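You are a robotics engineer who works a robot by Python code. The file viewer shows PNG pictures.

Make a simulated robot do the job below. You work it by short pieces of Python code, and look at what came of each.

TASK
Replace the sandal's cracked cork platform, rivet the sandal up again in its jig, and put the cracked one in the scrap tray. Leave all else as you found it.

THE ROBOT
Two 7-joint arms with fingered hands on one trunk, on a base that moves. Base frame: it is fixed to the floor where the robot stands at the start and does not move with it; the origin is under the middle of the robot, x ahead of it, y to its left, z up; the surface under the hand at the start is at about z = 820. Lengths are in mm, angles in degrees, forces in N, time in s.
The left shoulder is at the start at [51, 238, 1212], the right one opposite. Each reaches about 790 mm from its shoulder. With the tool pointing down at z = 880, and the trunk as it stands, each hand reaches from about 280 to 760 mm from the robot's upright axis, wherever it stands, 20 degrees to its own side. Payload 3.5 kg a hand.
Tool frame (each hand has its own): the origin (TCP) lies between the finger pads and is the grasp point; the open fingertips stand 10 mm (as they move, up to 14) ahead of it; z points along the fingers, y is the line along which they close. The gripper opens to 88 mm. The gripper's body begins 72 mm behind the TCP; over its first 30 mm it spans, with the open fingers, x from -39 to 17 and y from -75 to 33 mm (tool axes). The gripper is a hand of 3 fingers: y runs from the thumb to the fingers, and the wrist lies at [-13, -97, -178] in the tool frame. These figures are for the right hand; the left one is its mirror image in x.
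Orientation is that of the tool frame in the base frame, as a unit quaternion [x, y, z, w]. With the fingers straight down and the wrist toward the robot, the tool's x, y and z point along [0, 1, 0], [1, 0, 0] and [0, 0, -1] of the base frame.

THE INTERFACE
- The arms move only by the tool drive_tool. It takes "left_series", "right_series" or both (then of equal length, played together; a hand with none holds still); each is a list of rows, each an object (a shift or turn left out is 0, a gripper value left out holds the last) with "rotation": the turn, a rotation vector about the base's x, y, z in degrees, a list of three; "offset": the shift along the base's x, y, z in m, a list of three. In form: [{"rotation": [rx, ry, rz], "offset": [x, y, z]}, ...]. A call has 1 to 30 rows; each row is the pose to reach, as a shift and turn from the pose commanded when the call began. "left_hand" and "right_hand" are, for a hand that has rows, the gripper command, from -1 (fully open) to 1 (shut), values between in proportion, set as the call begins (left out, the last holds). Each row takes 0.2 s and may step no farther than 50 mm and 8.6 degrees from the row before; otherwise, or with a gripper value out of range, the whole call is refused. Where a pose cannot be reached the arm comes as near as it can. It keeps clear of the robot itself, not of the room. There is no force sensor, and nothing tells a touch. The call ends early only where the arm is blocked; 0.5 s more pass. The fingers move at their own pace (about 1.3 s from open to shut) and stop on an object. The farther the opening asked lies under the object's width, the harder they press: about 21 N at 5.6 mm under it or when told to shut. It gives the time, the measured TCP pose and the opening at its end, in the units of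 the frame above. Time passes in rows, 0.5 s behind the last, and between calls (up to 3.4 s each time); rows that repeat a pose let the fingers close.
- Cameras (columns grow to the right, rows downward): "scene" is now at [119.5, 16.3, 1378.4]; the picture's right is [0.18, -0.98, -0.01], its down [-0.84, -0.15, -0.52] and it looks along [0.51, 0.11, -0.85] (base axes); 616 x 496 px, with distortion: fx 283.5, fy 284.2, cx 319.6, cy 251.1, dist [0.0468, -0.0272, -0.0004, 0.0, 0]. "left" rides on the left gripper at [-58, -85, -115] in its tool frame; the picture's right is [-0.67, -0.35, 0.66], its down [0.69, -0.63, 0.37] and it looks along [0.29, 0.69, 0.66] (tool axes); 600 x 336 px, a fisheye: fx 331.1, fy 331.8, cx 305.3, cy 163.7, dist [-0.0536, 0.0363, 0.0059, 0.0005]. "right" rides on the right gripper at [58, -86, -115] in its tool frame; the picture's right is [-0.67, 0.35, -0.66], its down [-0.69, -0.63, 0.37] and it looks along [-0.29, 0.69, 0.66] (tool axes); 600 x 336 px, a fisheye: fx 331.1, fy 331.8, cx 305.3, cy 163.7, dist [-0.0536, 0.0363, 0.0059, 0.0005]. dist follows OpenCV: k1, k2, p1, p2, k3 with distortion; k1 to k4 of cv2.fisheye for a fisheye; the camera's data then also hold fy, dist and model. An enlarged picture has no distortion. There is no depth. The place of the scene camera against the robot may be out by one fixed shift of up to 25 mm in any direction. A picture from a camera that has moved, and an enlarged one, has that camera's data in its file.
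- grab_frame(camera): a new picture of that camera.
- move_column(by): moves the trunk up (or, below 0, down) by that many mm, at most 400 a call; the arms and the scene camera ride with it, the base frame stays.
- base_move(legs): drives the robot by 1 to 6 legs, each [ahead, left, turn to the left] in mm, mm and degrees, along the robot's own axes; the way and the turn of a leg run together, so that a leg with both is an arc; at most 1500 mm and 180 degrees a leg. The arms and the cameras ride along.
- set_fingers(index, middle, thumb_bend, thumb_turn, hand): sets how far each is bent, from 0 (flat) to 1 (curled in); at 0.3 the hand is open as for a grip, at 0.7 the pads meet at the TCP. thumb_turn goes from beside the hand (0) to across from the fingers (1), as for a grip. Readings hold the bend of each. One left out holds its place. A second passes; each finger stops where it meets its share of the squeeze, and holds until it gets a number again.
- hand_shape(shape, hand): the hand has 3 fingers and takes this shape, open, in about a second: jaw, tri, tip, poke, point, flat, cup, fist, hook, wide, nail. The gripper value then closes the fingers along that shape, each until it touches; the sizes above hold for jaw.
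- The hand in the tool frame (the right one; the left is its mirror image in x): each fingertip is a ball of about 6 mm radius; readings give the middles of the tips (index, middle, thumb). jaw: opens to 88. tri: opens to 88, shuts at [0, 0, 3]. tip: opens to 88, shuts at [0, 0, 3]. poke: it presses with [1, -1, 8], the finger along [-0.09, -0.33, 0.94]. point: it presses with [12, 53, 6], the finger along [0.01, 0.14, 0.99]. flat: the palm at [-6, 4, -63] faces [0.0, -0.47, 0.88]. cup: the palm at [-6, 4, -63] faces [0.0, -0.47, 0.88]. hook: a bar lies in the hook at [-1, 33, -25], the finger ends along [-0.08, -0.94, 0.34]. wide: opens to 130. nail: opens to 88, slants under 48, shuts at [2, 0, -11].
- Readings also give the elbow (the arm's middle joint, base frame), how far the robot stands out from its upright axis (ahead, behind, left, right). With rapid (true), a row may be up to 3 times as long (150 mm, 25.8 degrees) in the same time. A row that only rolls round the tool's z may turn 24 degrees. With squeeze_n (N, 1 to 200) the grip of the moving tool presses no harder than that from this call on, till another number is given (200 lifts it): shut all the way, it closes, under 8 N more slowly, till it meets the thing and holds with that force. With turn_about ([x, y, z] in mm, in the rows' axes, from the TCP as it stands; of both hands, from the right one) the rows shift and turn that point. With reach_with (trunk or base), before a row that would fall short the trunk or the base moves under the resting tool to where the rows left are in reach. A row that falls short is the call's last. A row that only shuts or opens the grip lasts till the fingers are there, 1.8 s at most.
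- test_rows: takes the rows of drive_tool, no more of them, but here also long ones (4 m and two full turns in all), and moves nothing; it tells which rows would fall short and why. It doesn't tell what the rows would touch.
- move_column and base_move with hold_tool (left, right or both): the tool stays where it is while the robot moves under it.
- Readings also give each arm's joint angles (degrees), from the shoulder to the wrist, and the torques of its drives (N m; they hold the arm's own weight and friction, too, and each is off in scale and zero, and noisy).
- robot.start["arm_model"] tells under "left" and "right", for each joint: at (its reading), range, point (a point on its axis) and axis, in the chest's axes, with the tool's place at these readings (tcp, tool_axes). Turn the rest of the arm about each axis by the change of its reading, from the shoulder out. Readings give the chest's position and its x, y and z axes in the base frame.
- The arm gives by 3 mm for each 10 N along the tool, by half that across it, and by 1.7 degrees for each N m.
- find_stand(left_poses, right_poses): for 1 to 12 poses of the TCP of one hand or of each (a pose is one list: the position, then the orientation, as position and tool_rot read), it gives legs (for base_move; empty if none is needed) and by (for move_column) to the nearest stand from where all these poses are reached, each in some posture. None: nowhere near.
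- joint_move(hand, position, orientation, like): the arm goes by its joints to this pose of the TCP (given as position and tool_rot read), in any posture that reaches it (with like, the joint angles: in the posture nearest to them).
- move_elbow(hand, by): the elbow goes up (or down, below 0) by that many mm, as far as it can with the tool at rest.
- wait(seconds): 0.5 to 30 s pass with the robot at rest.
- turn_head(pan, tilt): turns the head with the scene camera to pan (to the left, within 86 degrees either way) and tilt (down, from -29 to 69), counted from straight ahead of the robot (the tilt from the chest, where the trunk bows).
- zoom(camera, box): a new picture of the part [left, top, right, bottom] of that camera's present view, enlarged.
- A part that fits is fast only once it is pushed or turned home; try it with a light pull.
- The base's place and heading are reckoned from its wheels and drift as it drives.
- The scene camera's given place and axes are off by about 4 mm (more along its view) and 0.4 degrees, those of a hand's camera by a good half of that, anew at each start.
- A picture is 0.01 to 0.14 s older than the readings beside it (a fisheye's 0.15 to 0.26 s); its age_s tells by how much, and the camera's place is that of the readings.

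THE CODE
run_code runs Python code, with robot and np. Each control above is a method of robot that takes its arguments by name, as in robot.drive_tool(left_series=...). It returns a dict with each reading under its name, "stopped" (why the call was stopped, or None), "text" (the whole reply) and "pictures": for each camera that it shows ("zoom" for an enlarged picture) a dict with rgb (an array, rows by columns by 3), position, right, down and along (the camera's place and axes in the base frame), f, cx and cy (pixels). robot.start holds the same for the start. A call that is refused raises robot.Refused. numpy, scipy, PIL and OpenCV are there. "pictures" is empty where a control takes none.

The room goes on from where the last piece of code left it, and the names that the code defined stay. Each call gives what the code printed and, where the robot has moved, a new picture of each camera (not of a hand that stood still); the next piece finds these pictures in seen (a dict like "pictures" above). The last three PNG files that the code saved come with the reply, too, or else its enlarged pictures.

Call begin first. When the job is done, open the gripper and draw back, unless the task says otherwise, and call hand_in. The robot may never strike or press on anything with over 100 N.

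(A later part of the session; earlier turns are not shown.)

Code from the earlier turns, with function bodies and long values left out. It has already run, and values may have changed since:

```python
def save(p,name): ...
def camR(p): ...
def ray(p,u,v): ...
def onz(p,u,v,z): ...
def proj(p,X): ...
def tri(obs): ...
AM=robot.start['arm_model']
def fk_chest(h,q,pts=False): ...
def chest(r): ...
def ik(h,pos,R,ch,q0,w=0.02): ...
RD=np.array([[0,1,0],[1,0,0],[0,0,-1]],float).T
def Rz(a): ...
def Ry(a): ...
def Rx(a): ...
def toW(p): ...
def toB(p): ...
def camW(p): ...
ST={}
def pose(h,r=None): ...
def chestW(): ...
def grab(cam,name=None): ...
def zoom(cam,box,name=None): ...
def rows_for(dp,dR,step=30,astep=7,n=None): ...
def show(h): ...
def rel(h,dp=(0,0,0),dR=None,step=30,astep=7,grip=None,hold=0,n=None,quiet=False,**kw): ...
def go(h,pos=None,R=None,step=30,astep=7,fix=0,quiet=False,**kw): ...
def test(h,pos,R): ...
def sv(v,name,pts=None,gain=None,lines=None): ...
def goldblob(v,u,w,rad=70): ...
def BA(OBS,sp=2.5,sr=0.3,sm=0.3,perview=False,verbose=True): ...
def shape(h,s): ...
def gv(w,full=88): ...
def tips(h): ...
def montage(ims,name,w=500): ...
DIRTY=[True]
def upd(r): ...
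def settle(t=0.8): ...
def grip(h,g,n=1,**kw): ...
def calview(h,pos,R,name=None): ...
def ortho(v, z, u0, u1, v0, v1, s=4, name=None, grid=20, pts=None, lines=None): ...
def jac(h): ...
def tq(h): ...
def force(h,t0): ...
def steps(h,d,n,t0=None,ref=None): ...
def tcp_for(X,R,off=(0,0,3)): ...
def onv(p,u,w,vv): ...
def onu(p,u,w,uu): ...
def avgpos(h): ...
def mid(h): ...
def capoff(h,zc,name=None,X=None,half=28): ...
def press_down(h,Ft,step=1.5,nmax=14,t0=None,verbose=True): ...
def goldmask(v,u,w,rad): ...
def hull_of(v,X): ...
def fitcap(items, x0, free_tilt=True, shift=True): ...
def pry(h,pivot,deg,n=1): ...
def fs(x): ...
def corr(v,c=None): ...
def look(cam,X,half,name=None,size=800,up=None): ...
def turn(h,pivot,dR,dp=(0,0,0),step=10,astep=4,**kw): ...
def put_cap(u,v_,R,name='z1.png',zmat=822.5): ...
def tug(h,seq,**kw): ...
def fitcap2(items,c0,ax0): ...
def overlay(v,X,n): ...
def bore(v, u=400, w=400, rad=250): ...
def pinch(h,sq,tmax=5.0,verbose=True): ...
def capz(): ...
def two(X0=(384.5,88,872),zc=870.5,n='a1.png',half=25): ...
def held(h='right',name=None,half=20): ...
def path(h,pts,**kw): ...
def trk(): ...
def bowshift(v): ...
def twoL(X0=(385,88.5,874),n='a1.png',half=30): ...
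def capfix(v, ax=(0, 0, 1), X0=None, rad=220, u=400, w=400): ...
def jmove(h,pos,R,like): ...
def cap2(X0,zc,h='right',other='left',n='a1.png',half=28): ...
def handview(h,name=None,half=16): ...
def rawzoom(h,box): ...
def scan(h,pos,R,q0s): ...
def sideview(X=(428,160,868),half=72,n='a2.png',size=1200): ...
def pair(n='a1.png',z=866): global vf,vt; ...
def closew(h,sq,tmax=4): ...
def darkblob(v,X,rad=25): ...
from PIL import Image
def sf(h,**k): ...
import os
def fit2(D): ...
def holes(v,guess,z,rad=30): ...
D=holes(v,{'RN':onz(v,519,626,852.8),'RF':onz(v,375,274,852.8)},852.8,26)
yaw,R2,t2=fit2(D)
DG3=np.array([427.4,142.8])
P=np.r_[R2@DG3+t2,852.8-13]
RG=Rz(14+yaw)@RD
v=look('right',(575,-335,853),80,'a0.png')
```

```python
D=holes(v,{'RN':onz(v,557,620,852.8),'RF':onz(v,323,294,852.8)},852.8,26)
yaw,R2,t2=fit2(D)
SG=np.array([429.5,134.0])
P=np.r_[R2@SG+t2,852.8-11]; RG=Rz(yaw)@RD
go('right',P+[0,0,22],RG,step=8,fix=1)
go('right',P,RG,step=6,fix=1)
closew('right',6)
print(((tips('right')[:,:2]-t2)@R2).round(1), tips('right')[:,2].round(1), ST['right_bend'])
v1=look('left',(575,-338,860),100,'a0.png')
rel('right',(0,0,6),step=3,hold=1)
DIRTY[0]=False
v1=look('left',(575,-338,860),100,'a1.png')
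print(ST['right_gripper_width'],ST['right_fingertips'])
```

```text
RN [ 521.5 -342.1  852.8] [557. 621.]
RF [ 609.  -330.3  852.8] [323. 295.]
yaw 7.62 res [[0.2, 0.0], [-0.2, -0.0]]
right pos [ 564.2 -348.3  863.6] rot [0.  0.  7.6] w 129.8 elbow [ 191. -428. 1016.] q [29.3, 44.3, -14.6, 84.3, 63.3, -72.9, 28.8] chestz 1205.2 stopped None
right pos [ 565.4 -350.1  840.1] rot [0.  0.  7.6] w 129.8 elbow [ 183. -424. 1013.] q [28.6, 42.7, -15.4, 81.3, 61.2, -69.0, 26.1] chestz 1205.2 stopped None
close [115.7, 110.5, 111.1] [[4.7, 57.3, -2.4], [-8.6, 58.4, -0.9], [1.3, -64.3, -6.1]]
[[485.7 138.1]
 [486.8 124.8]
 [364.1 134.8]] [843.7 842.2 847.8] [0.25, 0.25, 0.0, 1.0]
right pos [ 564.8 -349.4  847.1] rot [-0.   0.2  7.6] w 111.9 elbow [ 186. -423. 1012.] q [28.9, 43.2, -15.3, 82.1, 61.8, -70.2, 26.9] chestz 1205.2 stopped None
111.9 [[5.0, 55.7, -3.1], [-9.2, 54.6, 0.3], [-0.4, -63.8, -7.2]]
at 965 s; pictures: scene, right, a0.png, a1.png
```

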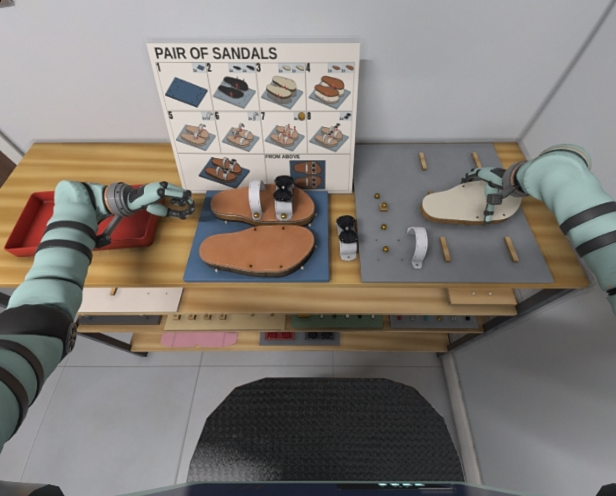

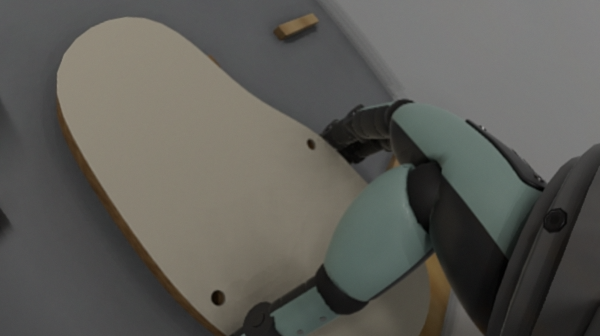

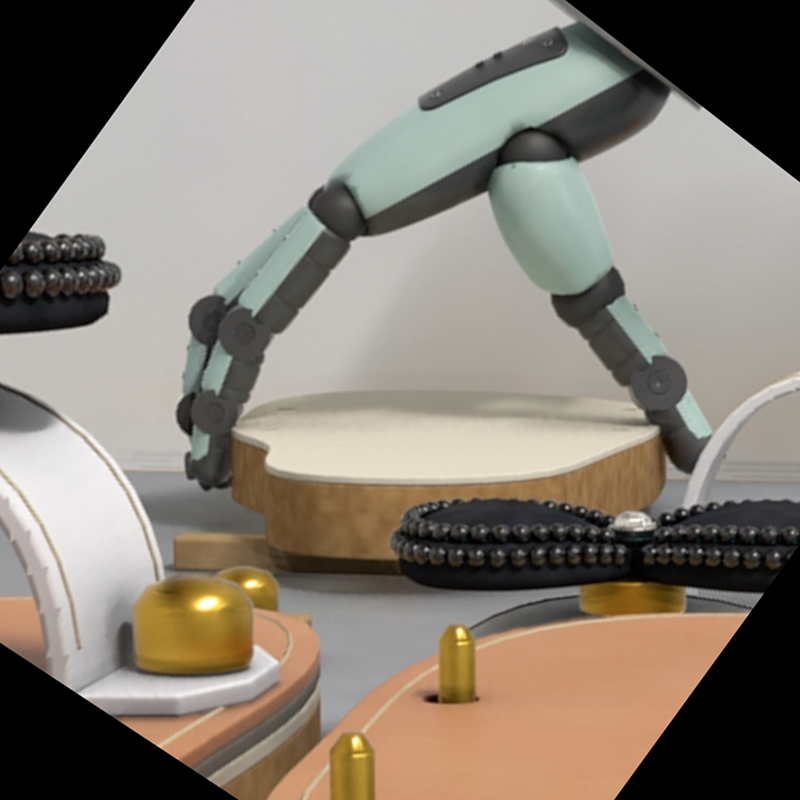

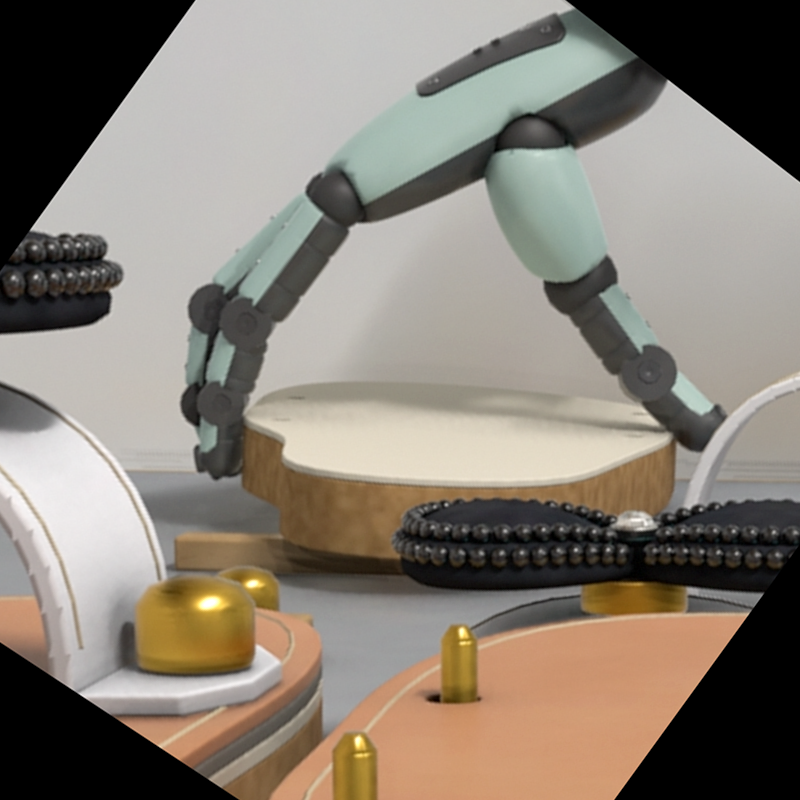

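```python
rel('right',(0,0,-6),step=4)
grip('right',-1,squeeze_n=20)
rel('right',(0,0,34),step=10)
grip('right',gv(122,130),squeeze_n=20)
ims=[]
for i,(t,tt) in enumerate(((0.05,1.0),(0.22,1.0),(0.22,0.9),(0.22,0.8))):
    sf('right',thumb_bend=t,thumb_turn=tt); DIRTY[0]=False
    v=look('left',(565,-348,893),90,f'b{i}.png'); ims.append(Image.open(f'b{i}.png').crop((0,150,800,600)))
M=Image.new('RGB',(1600,900))
for i,im in enumerate(ims): M.paste(im,((i%2)*800,(i//2)*450))
M.save('a0.png')
for i in range(4): os.remove(f'b{i}.png')
```

```text
right pos [ 564.8 -351.6  846.8] rot [-0.   0.2  7.6] w 106.6 elbow [ 186. -423. 1012.] q [29.0, 43.0, -15.4, 81.5, 61.8, -69.8, 26.4] chestz 1206.4 stopped None
grip -1 w 130.0 [0.13, 0.15, 0.0, 1.0] [[4.6, 70.9, -13.0], [-9.4, 71.9, -10.6], [-0.6, -71.4, -13.2]] [ 566.  -350.7  840.9]
right pos [ 567.4 -351.5  875.2] rot [-0.  -0.3  7.6] w 130.0 elbow [ 187. -432. 1022.] q [29.7, 45.3, -14.3, 85.5, 64.5, -74.2, 29.6] chestz 1206.0 stopped None
grip -0.877 w 120.8 [0.17, 0.18, 0.0, 1.0] [[5.4, 65.9, -9.3], [-9.7, 66.9, -6.6], [-0.1, -67.3, -9.7]] [ 567.5 -351.5  875.1]
{'thumb_bend': 0.05, 'thumb_turn': 1.0} 115.8 [0.17, 0.18, 0.04, 0.98] [[5.4, 65.9, -9.3], [-9.7, 66.9, -6.6], [1.1, -64.1, -5.0]] None
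{'thumb_bend': 0.22, 'thumb_turn': 1.0} 107.4 [0.17, 0.18, 0.23, 0.98] [[5.4, 65.9, -9.3], [-9.7, 66.9, -6.6], [0.1, -54.7, -1.3]] None
{'thumb_bend': 0.22, 'thumb_turn': 0.9} 108.5 [0.17, 0.18, 0.15, 0.92] [[5.4, 65.9, -9.3], [-9.7, 66.9, -6.6], [13.5, -57.3, -2.2]] None
{'thumb_bend': 0.22, 'thumb_turn': 0.8} 110.4 [0.17, 0.18, 0.25, 0.78] [[5.4, 65.9, -9.3], [-9.7, 66.9, -6.6], [24.7, -56.6, -3.6]] None
at 975 s; pictures: scene, right, a0.png
```

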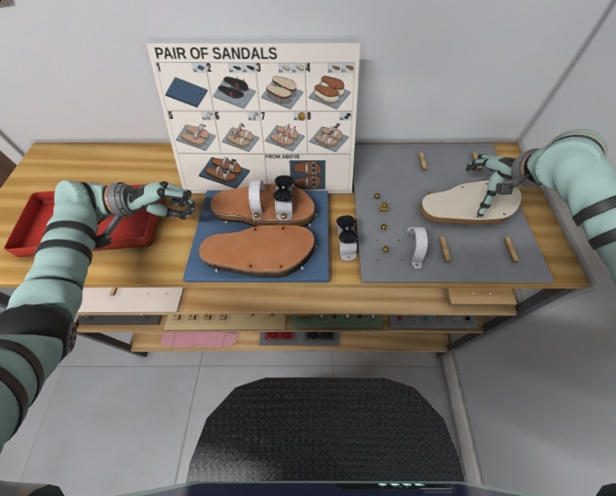

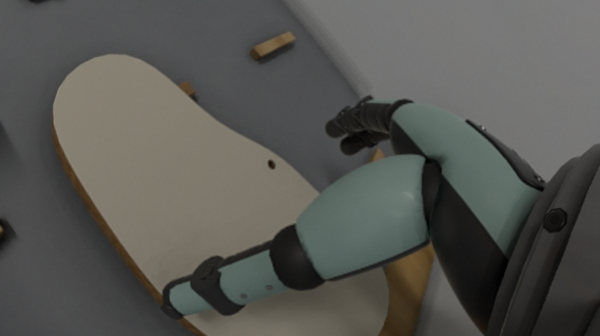

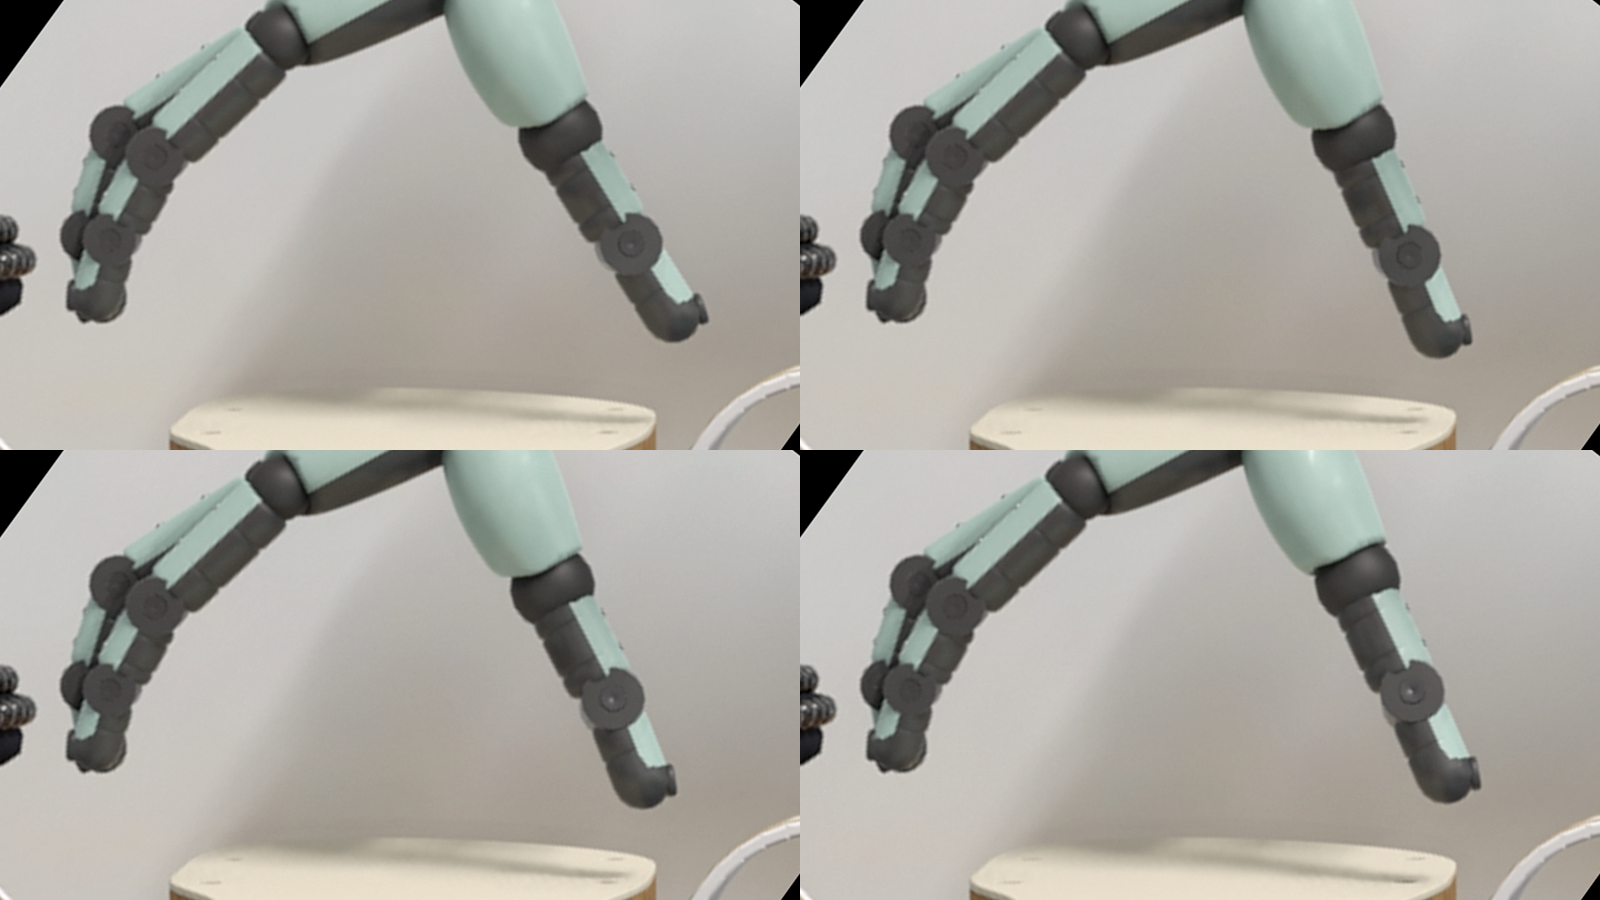

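```python
rel('right',(0,0,60),step=20)
shape('right','jaw')
RV=Rx(25)@Rz(60)@RD
q=ST['right_joint angles']
for nm,P,R in (('a',(500,-200,960),Rz(30)@RD),('b',(420,-40,950),Rz(60)@RD),('c',(400,-10,905),RV)):
    q,e1,e2,Pj=ik('right',P,R,chestW(),q); print(nm,q.round(0),round(e1,1),round(e2,1),Pj[3].round(0))
print(AM['left']['range'])
q=ST['left_joint angles']; print(q)
RC=Rx(-58)@RD
for nm,P,R in (('mid',(450,250,930),Rx(-55)@Rz(-40)@RD),('pre',(427,230,900),RC),('grip',(427,188,853),RC),('up',(427,188,930),RC),('c',(440,-50,940),RC),('near',(432,-288,872),Rx(-46)@RD),('near2',(432,-288,845),Rx(-30)@RD),('new',(550,-295,843),Rz(9)@RC),('ins',(570,-230,855),RC),('tray',(540,560,880),RC)):
    q,e1,e2,Pj=ik('left',P,R,chestW(),q); print(nm,q.round(0),round(e1,1),round(e2,1),Pj[3].round(0))
```

```text
right pos [ 565.2 -349.7  934.7] rot [-0.  -0.3  7.6] w 110.4 elbow [ 195. -444. 1047.] q [32.6, 48.6, -11.9, 90.9, 70.7, -84.0, 35.6] chestz 1206.8 stopped None
jaw 81.7 [0.3, 0.29, 0.25, 0.95] [[5.0, 49.8, 2.4], [-9.5, 50.8, 3.0], [3.0, -50.8, 0.8]]
a [ 35.  45. -21. 110.  78. -93.  40.] 0.0 0.0 [ 210. -425. 1036.]
b [ 42.  32. -36. 116.  81. -96.  32.] 0.0 0.0 [ 245. -355. 1013.]
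c [ 21.  24. -28. 112.  78. -68.   3.] 0.0 0.0 [ 151. -342.  944.]
[[-66.0, 170.0], [-23.0, 147.0], [-147.0, 147.0], [2.0, 144.0], [-164.0, 164.0], [-164.0, 164.0], [-172.0, 172.0]]
[33.1, 30.8, 6.0, 50.2, 155.1, -121.1, -46.4]
mid [ 11.  29.  11.  89. 129. -85. -12.] 0.0 0.0 [102. 387. 948.]
pre [  1.  25.   9. 107.  97. -74.  35.] 0.0 0.0 [ 48. 371. 932.]
grip [  1.  17.   5. 102.  90. -70.  28.] 0.0 0.0 [ 44. 332. 916.]
up [  3.  23.   5. 114.  89. -74.  46.] 0.0 0.0 [ 56. 361. 928.]
c [ 11.  -8. -16. 111.  46. -72.  58.] 0.0 0.0 [ 91. 189. 912.]
near [ 39. -21. -44.  61.   4. -50.  97.] 0.0 0.0 [187.  95. 984.]
near2 [ 56. -21. -58.  49.  17. -62. 110.] 0.0 0.0 [ 228.   76. 1030.]
new [ 72. -21. -88.  18.  -6. -18. 170.] 27.5 0.6 [ 250.   59. 1073.]
ins [ 70. -16. -74.  11. -12.   6. 146.] 1.5 0.2 [ 268.   80. 1074.]
tray [ 49.  59. -83.  11. -13.  83. 110.] 32.3 12.6 [ 228.  457. 1098.]
at 978 s; pictures: scene, right
```

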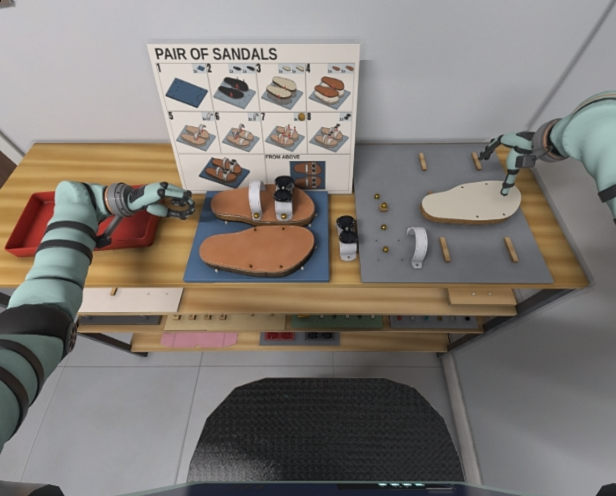

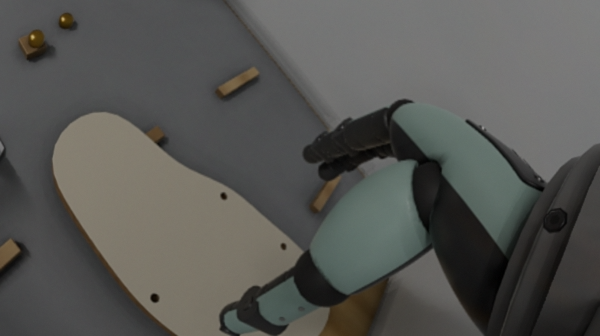

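```python
go('right',(500,-200,960),Rz(30)@RD)
go('right',(420,-40,950),Rz(60)@RD)
grip('right',1,squeeze_n=5)
go('right',(400,-20,910),RV)
go('left',(450,260,935),Rx(-55)@Rz(-40)@RD)
go('left',(427,230,910),RC)
shape('left','wide'); grip('left',gv(100,130),squeeze_n=20)
go('left',(427,188,885),RC,step=15,fix=1)
print(tips('left').round(1))
v=look('right',(427,200,875),110,'a0.png')
v=look('scene',(427,220,875),130,'a1.png')
```

```text
right pos [ 501.1 -199.5  960.2] rot [ 0.   0.3 29.8] w 80.1 elbow [ 210. -427. 1034.] q [35.2, 45.0, -20.9, 110.7, 78.3, -94.1, 40.9] chestz 1206.6 stopped None
right pos [418.8 -43.1 949.1] rot [-0.1 -0.5 60. ] w 80.1 elbow [ 242. -360. 1010.] q [40.6, 32.4, -35.5, 117.4, 80.5, -96.1, 32.8] chestz 1207.2 stopped None
grip 1 w 0.0 [0.7, 0.71, 0.7, 1.0] [[4.9, 0.7, 3.9], [-8.8, 1.0, 2.8], [-1.4, -6.0, 3.9]] [418.9 -43.2 949.1]
right pos [399.  -18.7 910.4] rot [ 22.8 -12.7  59.5] w 0.0 elbow [ 152. -352.  948.] q [20.9, 26.4, -27.0, 114.1, 79.7, -69.4, 4.3] chestz 1207.5 stopped None
left pos [448.5 259.7 935.8] rot [-52.5 -19.3 -36.7] w 0.0 elbow [ 96. 408. 960.] q [9.9, 33.4, 8.4, 89.6, 133.0, -81.0, -14.5] chestz 1207.5 stopped None
left pos [428.  230.2 909.9] rot [-58.2   0.1   0.2] w 0.0 elbow [ 47. 433. 973.] q [0.6, 39.8, -1.5, 108.2, 99.9, -56.7, 34.7] chestz 1206.6 stopped None
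wide 125.8 [0.15, 0.2, 0.0, 1.0] [[-4.4, 68.4, -11.0], [9.1, 65.2, -7.4], [0.3, -69.1, -9.3]]
grip -0.538 w 101.1 [0.27, 0.26, 0.07, 0.98] [[-5.6, 55.0, -1.2], [8.9, 55.9, -0.1], [-0.3, -55.8, -2.6]] [428.  230.5 909.7]
left pos [426.4 187.6 883.9] rot [-57.7  -0.    0.4] w 101.1 elbow [ 49. 407. 954.] q [1.1, 34.3, -6.8, 108.7, 89.5, -53.0, 36.5] chestz 1206.6 stopped None
[[481.4 186.  889.1]
 [482.3 192.8 876.3]
 [370.6 189.3 885.7]]
at 1002 s; pictures: scene, right, left, a0.png, a1.png
```

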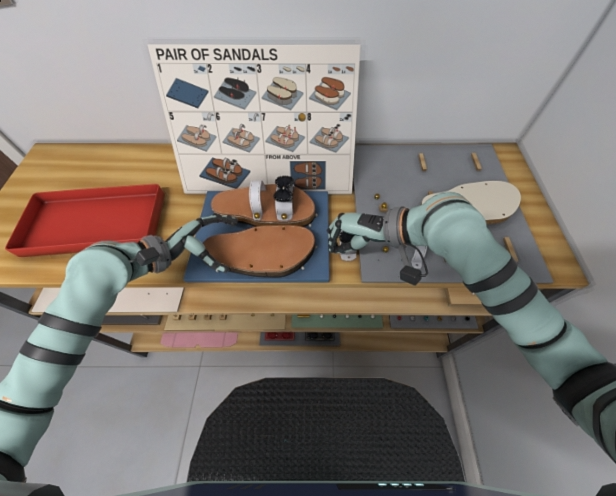

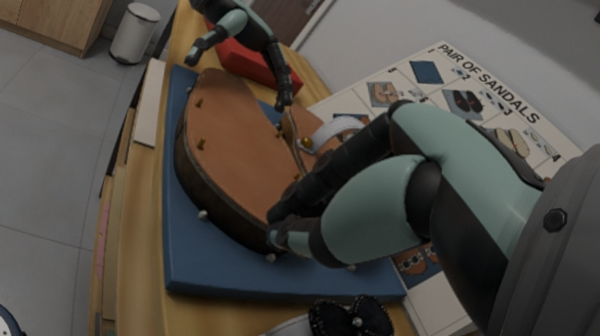

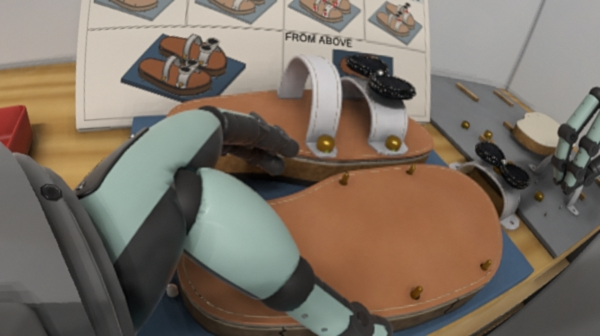

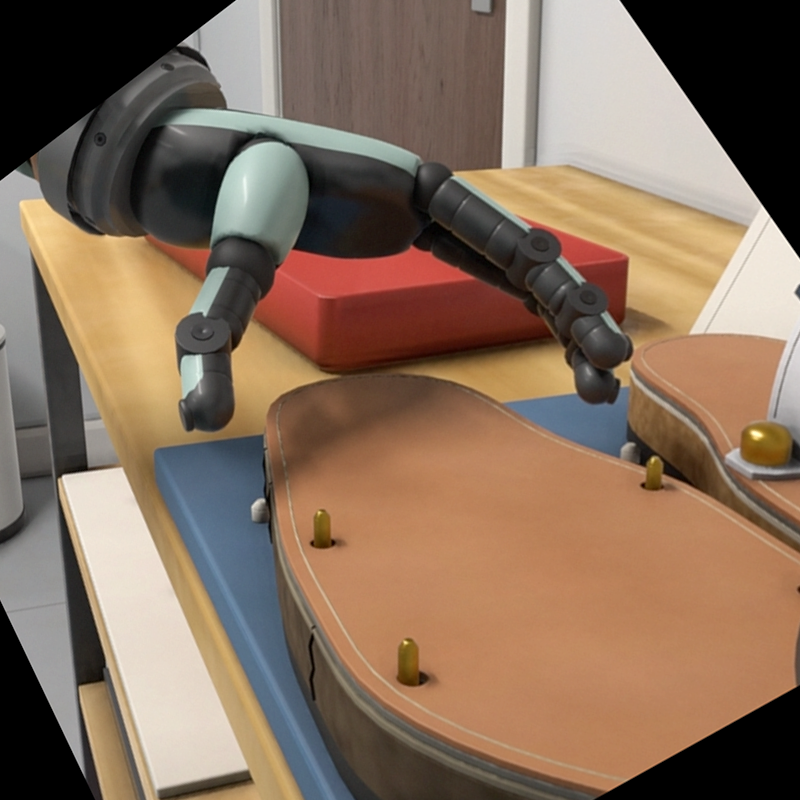

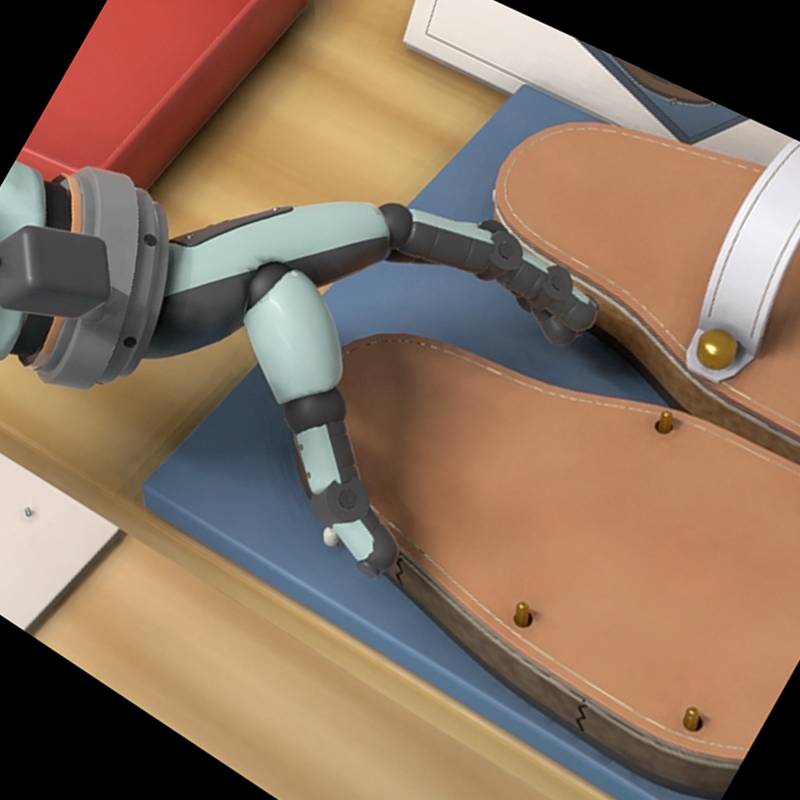

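```python
grip('left',gv(110,130),squeeze_n=20)
RC=Rz(5)@Rx(-64)@RD
go('left',(428,168,880),RC,step=10,astep=3,fix=1)
go('left',(428,168,864),RC,step=5,fix=1)
print(tips('left').round(1))
v=look('right',(427,215,870),80,'a0.png')
v=look('scene',(427,215,870),100,'a1.png')
v=look('left',(440,200,865),80,'a2.png')
```

```text
grip -0.692 w 110.1 [0.23, 0.23, 0.0, 1.0] [[-5.4, 59.8, -4.0], [9.5, 60.9, -3.0], [0.2, -60.4, -4.6]] [426.4 187.6 883.8]
left pos [428.9 166.7 878. ] rot [-64.   -2.6   4.5] w 110.1 elbow [ 38. 381. 937.] q [-0.9, 28.4, -7.4, 107.9, 87.1, -47.4, 35.2] chestz 1206.6 stopped None
left pos [428.4 168.9 865.3] rot [-63.9  -3.2   4.6] w 110.1 elbow [ 33. 374. 933.] q [-1.7, 26.6, -6.9, 105.9, 87.7, -46.9, 31.1] chestz 1206.2 stopped None
[[487.8 175.6 872.2]
 [488.5 181.3 858.4]
 [367.9 167.5 866.8]]
at 1007 s; pictures: scene, left, a0.png, a1.png, a2.png
```

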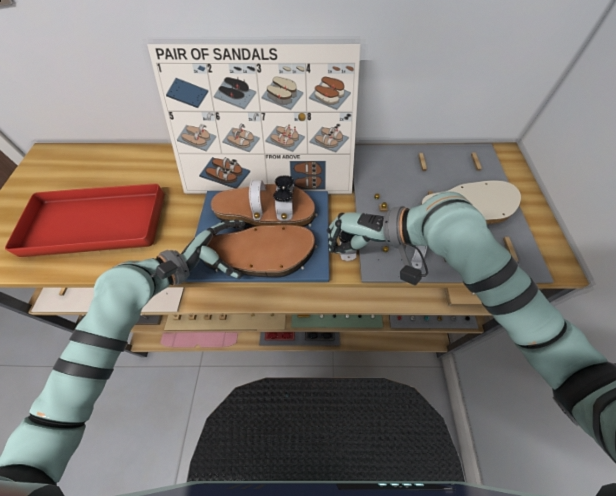

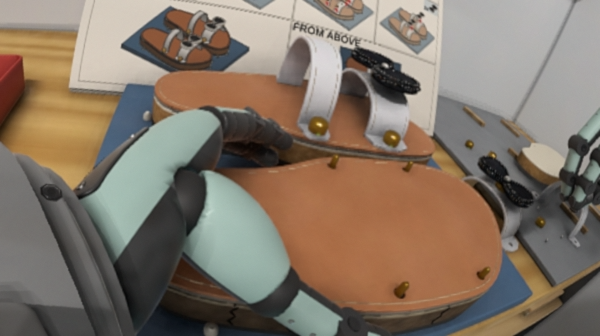

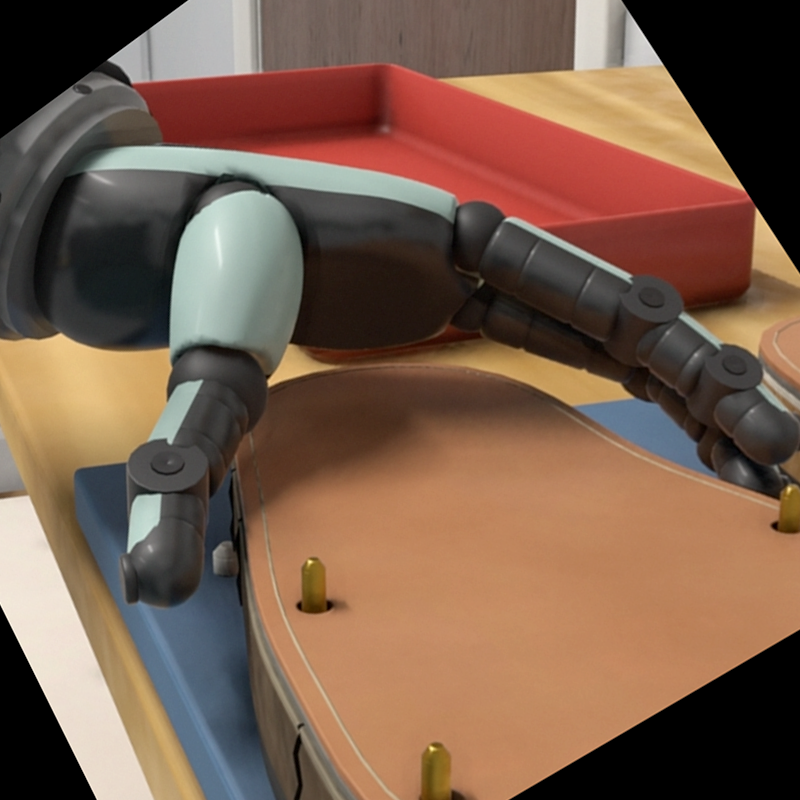

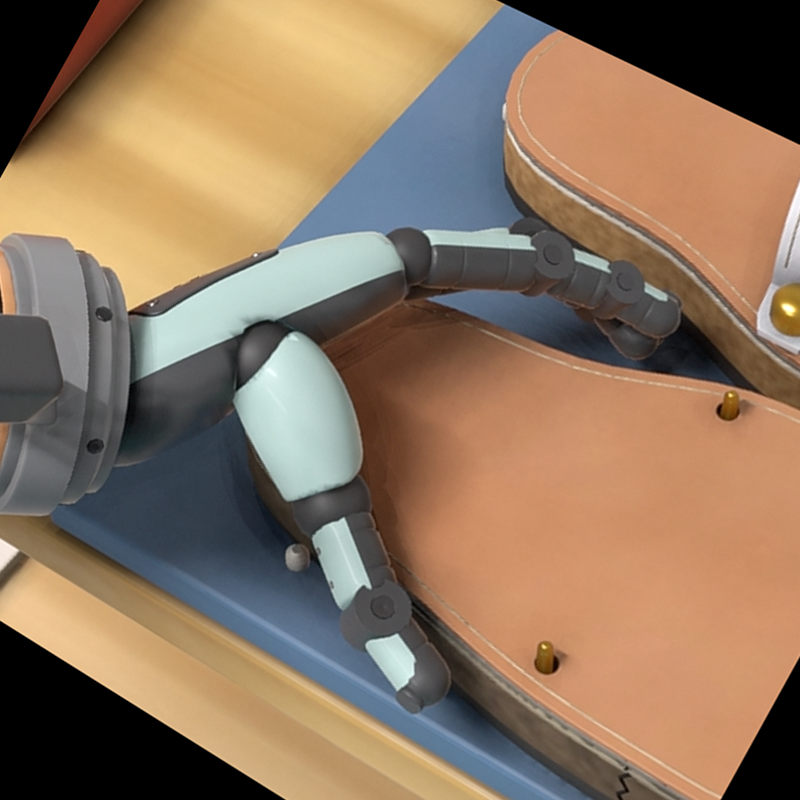

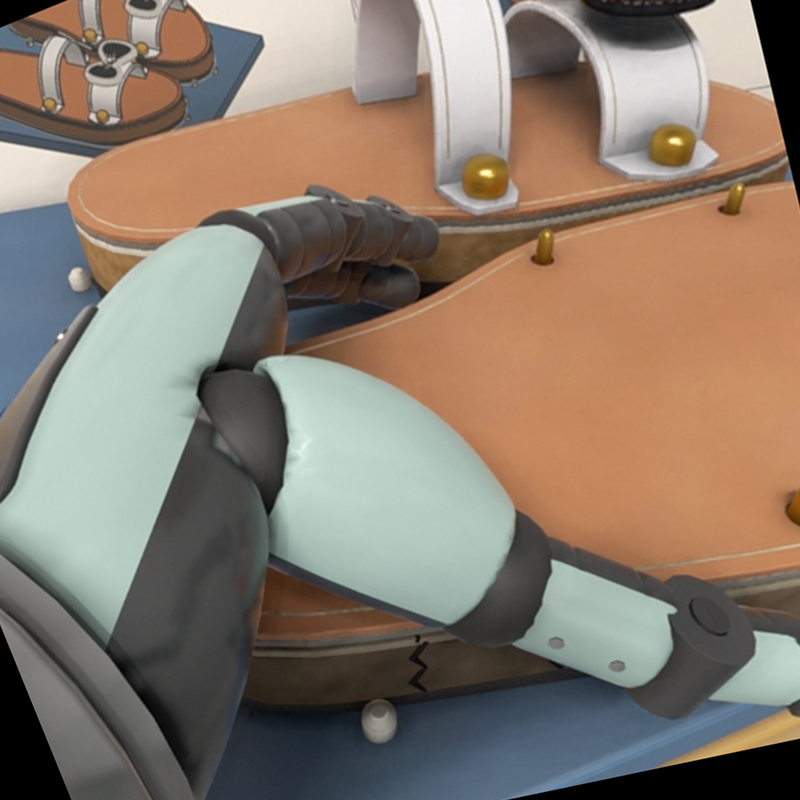

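```python
t0=tq('left')
for i in range(6):
    rel('left',(0,0,-1.5),quiet=True,hold=1); F=force('left',t0); print(pose('left')[0].round(1),F.round(1))
    if F[2]>2.5: break
print(tips('left').round(1))
v=look('right',(427,215,870),80,'a0.png')
v=look('scene',(427,215,870),100,'a1.png')
```

```text
[427.5 168.6 862.7] [-0.3  0.4  0.5]
[426.8 168.  860.3] [0.4 0.  0.1]
[428.2 168.7 858.4] [ 1.7 -1.1 -0.8]
[427.2 169.8 856.7] [-0.1  0.1  0.5]
[428.3 169.9 856.1] [ 0.6 -0.8 -0.5]
[427.8 168.7 854.5] [0.5 0.4 1.7]
[[487.2 175.5 861.4]
 [487.9 181.3 847.6]
 [366.2 167.2 857.2]]
at 1011 s; pictures: scene, left, a0.png, a1.png
```

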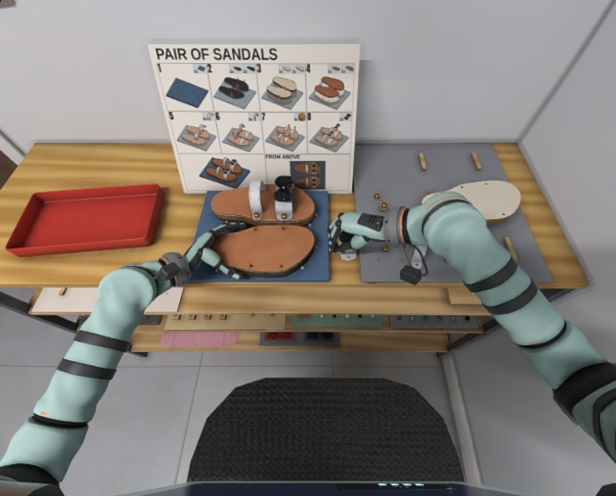

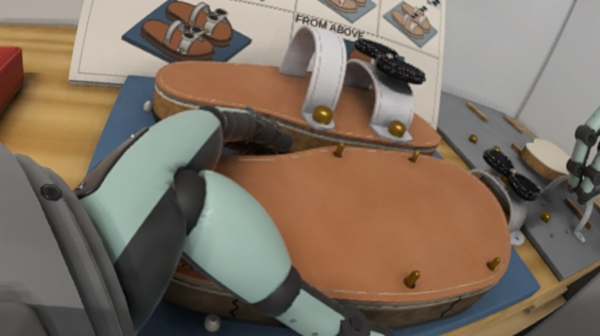

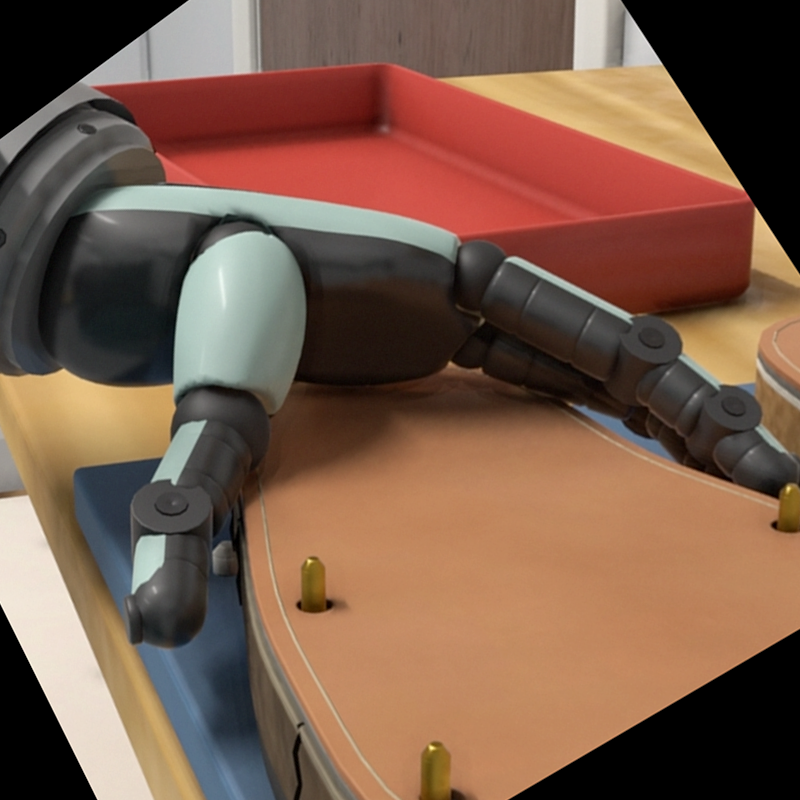

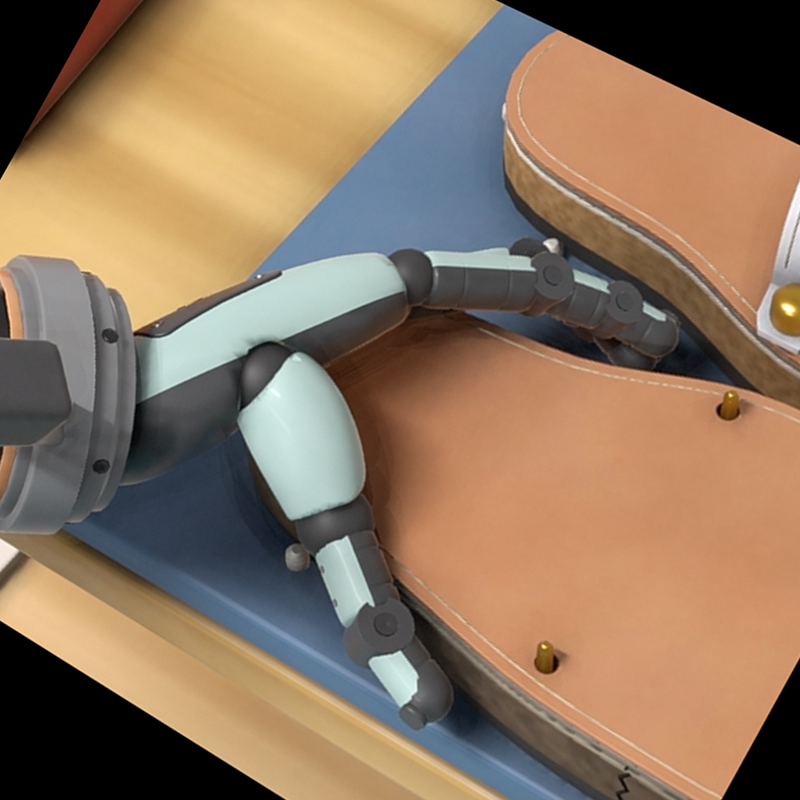

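```python
closew('left',12)
print(tips('left').round(1), ST['left_bend'], force('left',t0).round(1))
v=look('right',(427,200,865),90,'a0.png')
v=look('scene',(427,200,865),100,'a1.png')
v=look('left',(440,180,865),80,'a2.png')
```

```text
close [101.7, 97.7, 97.1, 87.6, 87.3] [[-4.6, 47.3, 2.3], [8.3, 45.4, 2.8], [-0.7, -54.5, -0.4]]
[[477.2 170.8 859.1]
 [474.9 175.9 847.3]
 [375.4 166.1 856. ]] [0.33, 0.33, 0.38, 0.97] [8.2 2.4 3.1]
at 1014 s; pictures: scene, left, a0.png, a1.png, a2.png
```

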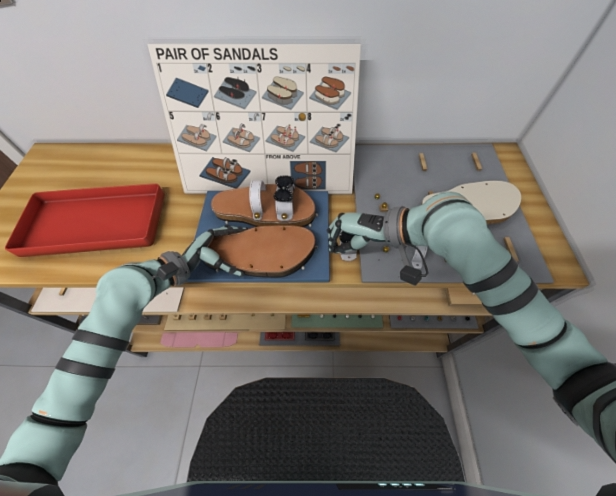

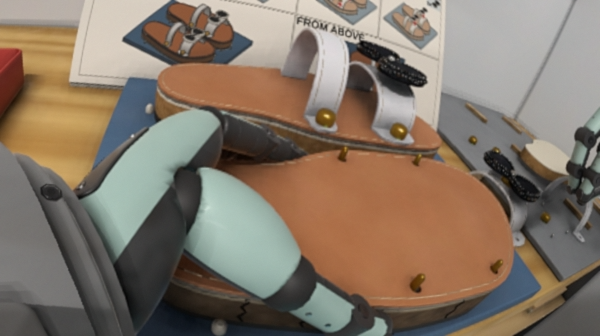

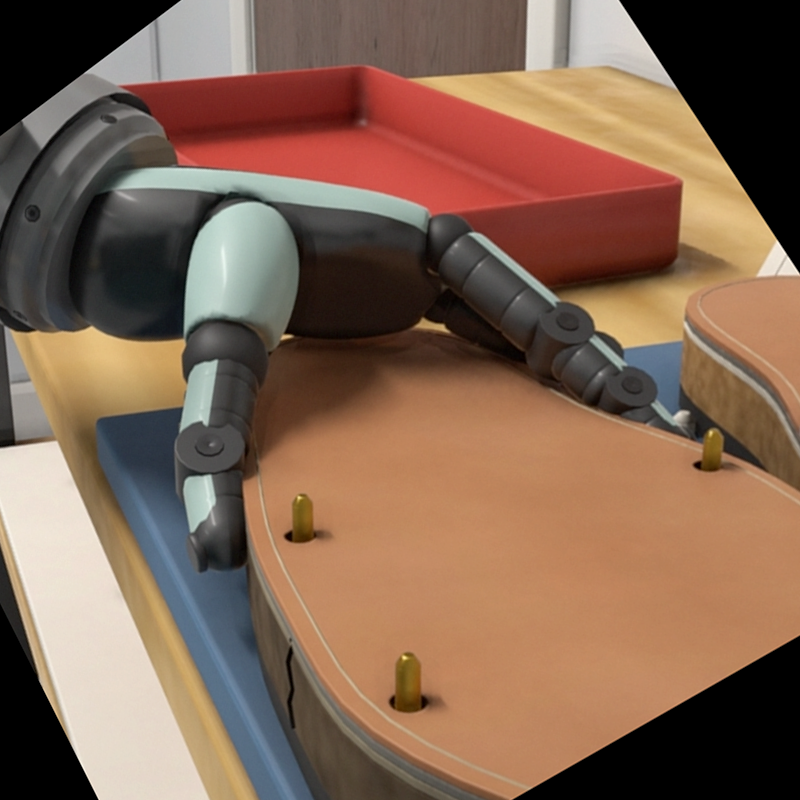

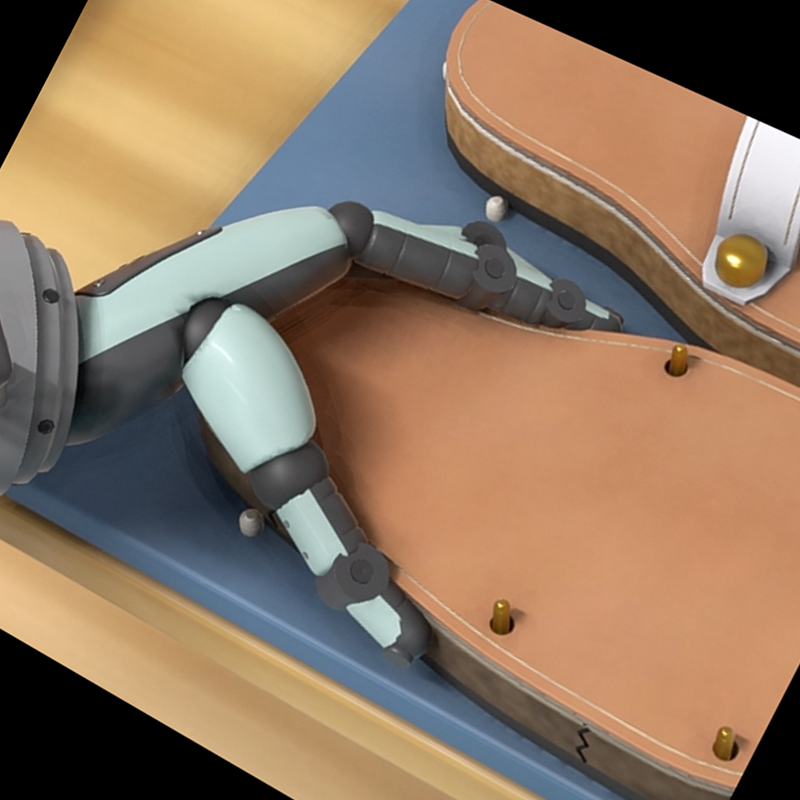

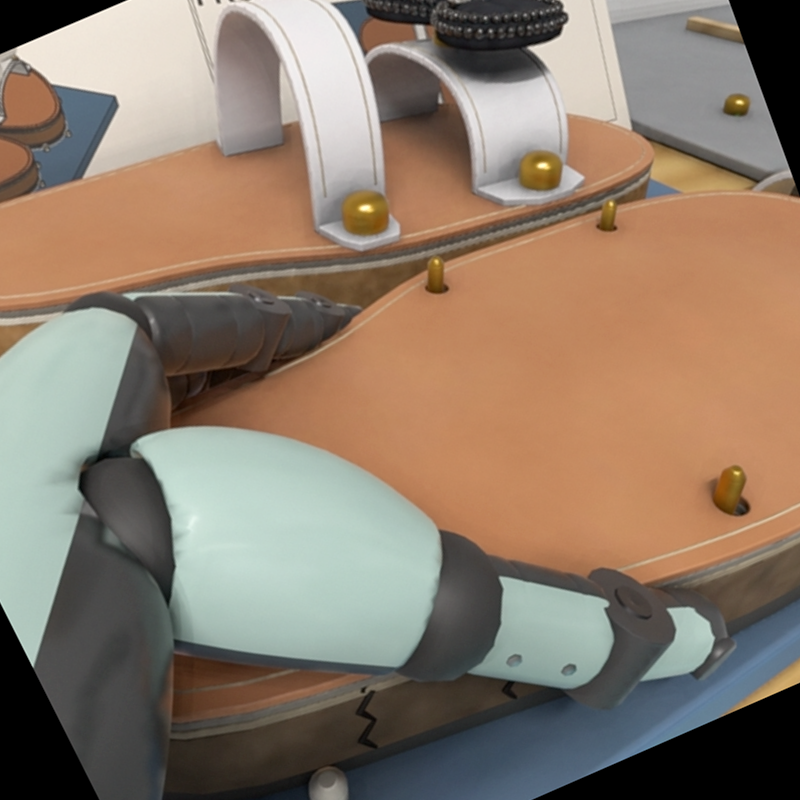

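```python
def favg(h,t0,n=3):
    Fs=[]
    for i in range(n):
        rel(h,quiet=True); Fs.append(force(h,t0))
    return np.mean(Fs,0)
for i in range(4):
    F=favg('left',t0,2); print(pose('left')[0].round(1),F.round(1),ST['left_gripper_width'],ST['left_fingertips'])
    if np.hypot(F[0],F[1])<1.5: break
    rel('left',(np.clip(F[0]/5,-1.5,1.5),np.clip(F[1]/5,-1,1),0),quiet=True,hold=1)
v=look('right',(427,150,865),90,'a0.png')
v=look('left',(440,140,865),80,'a2.png')
```

```text
[430.4 171.6 855.4] [9.4 2.  3.3] 89.6 [[-6.0, 47.7, 2.7], [9.0, 46.0, 4.6], [-1.1, -53.7, -0.8]]
[430.8 171.8 855.2] [8.8 1.1 3.5] 89.6 [[-5.1, 46.1, 3.0], [8.6, 44.5, 4.3], [-1.1, -53.7, -0.8]]
[431.4 171.1 855.9] [4.4 1.8 4.1] 89.6 [[-5.1, 46.1, 3.0], [8.6, 44.5, 4.3], [-1.0, -55.3, -1.4]]
[432.1 171.  856.8] [3.1 1.9 4.7] 88.4 [[-5.5, 45.6, 3.1], [8.7, 44.4, 4.0], [0.2, -55.8, -1.4]]
at 1020 s; pictures: scene, a0.png, a2.png
```

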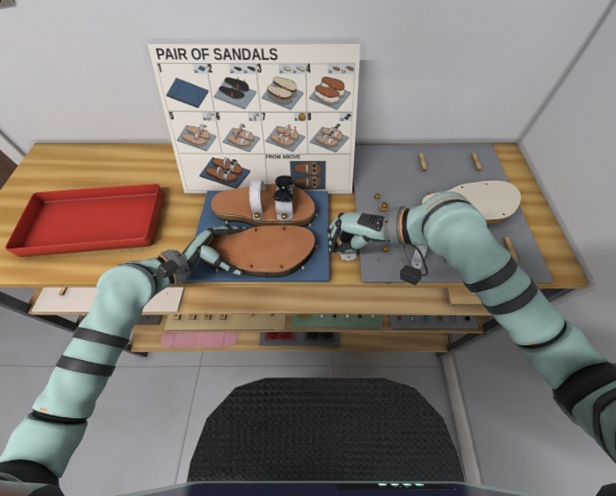

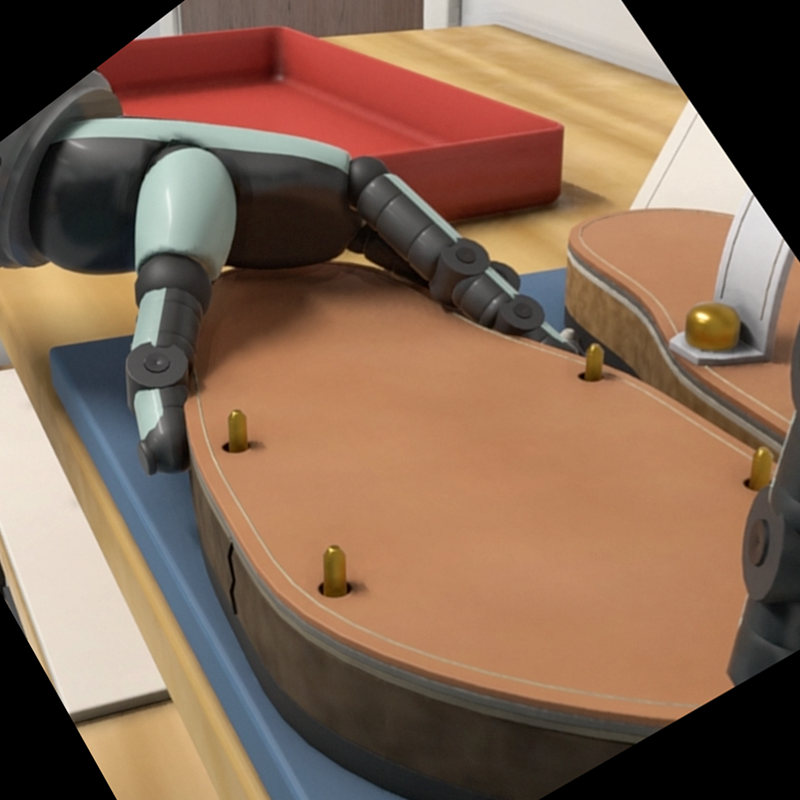

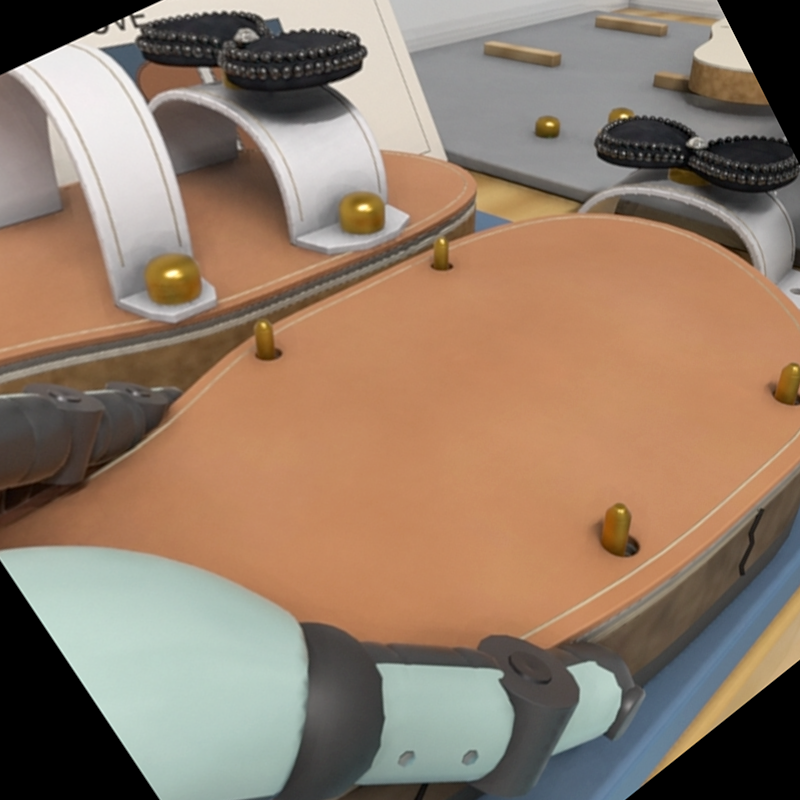

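```python
for i in range(3):
    rel('left',(0,0,2),quiet=True,hold=1); F=force('left',t0); print(pose('left')[0].round(1),F.round(1),ST['left_gripper_width'],ST['left_fingertips'])
DIRTY[0]=False
v=look('right',(427,120,860),90,'a0.png')
v=look('scene',(400,135,855),130,'a1.png')
v=look('left',(440,140,865),80,'a2.png')
```

```text
[433.  171.6 856.5] [6.  0.1 0.4] 90.3 [[-4.7, 46.6, 3.9], [8.7, 44.4, 4.0], [0.7, -54.9, -2.4]]
[432.9 172.4 858.8] [ 4.9  2.  -2.4] 90.3 [[-5.3, 45.6, 3.8], [8.7, 44.4, 4.0], [0.6, -54.8, -1.9]]
[432.5 171.  858.9] [ 5.1  1.7 -4.2] 90.4 [[-5.3, 45.6, 3.8], [8.7, 44.4, 4.0], [0.9, -54.6, -0.9]]
at 1022 s; pictures: scene, a0.png, a1.png, a2.png
```

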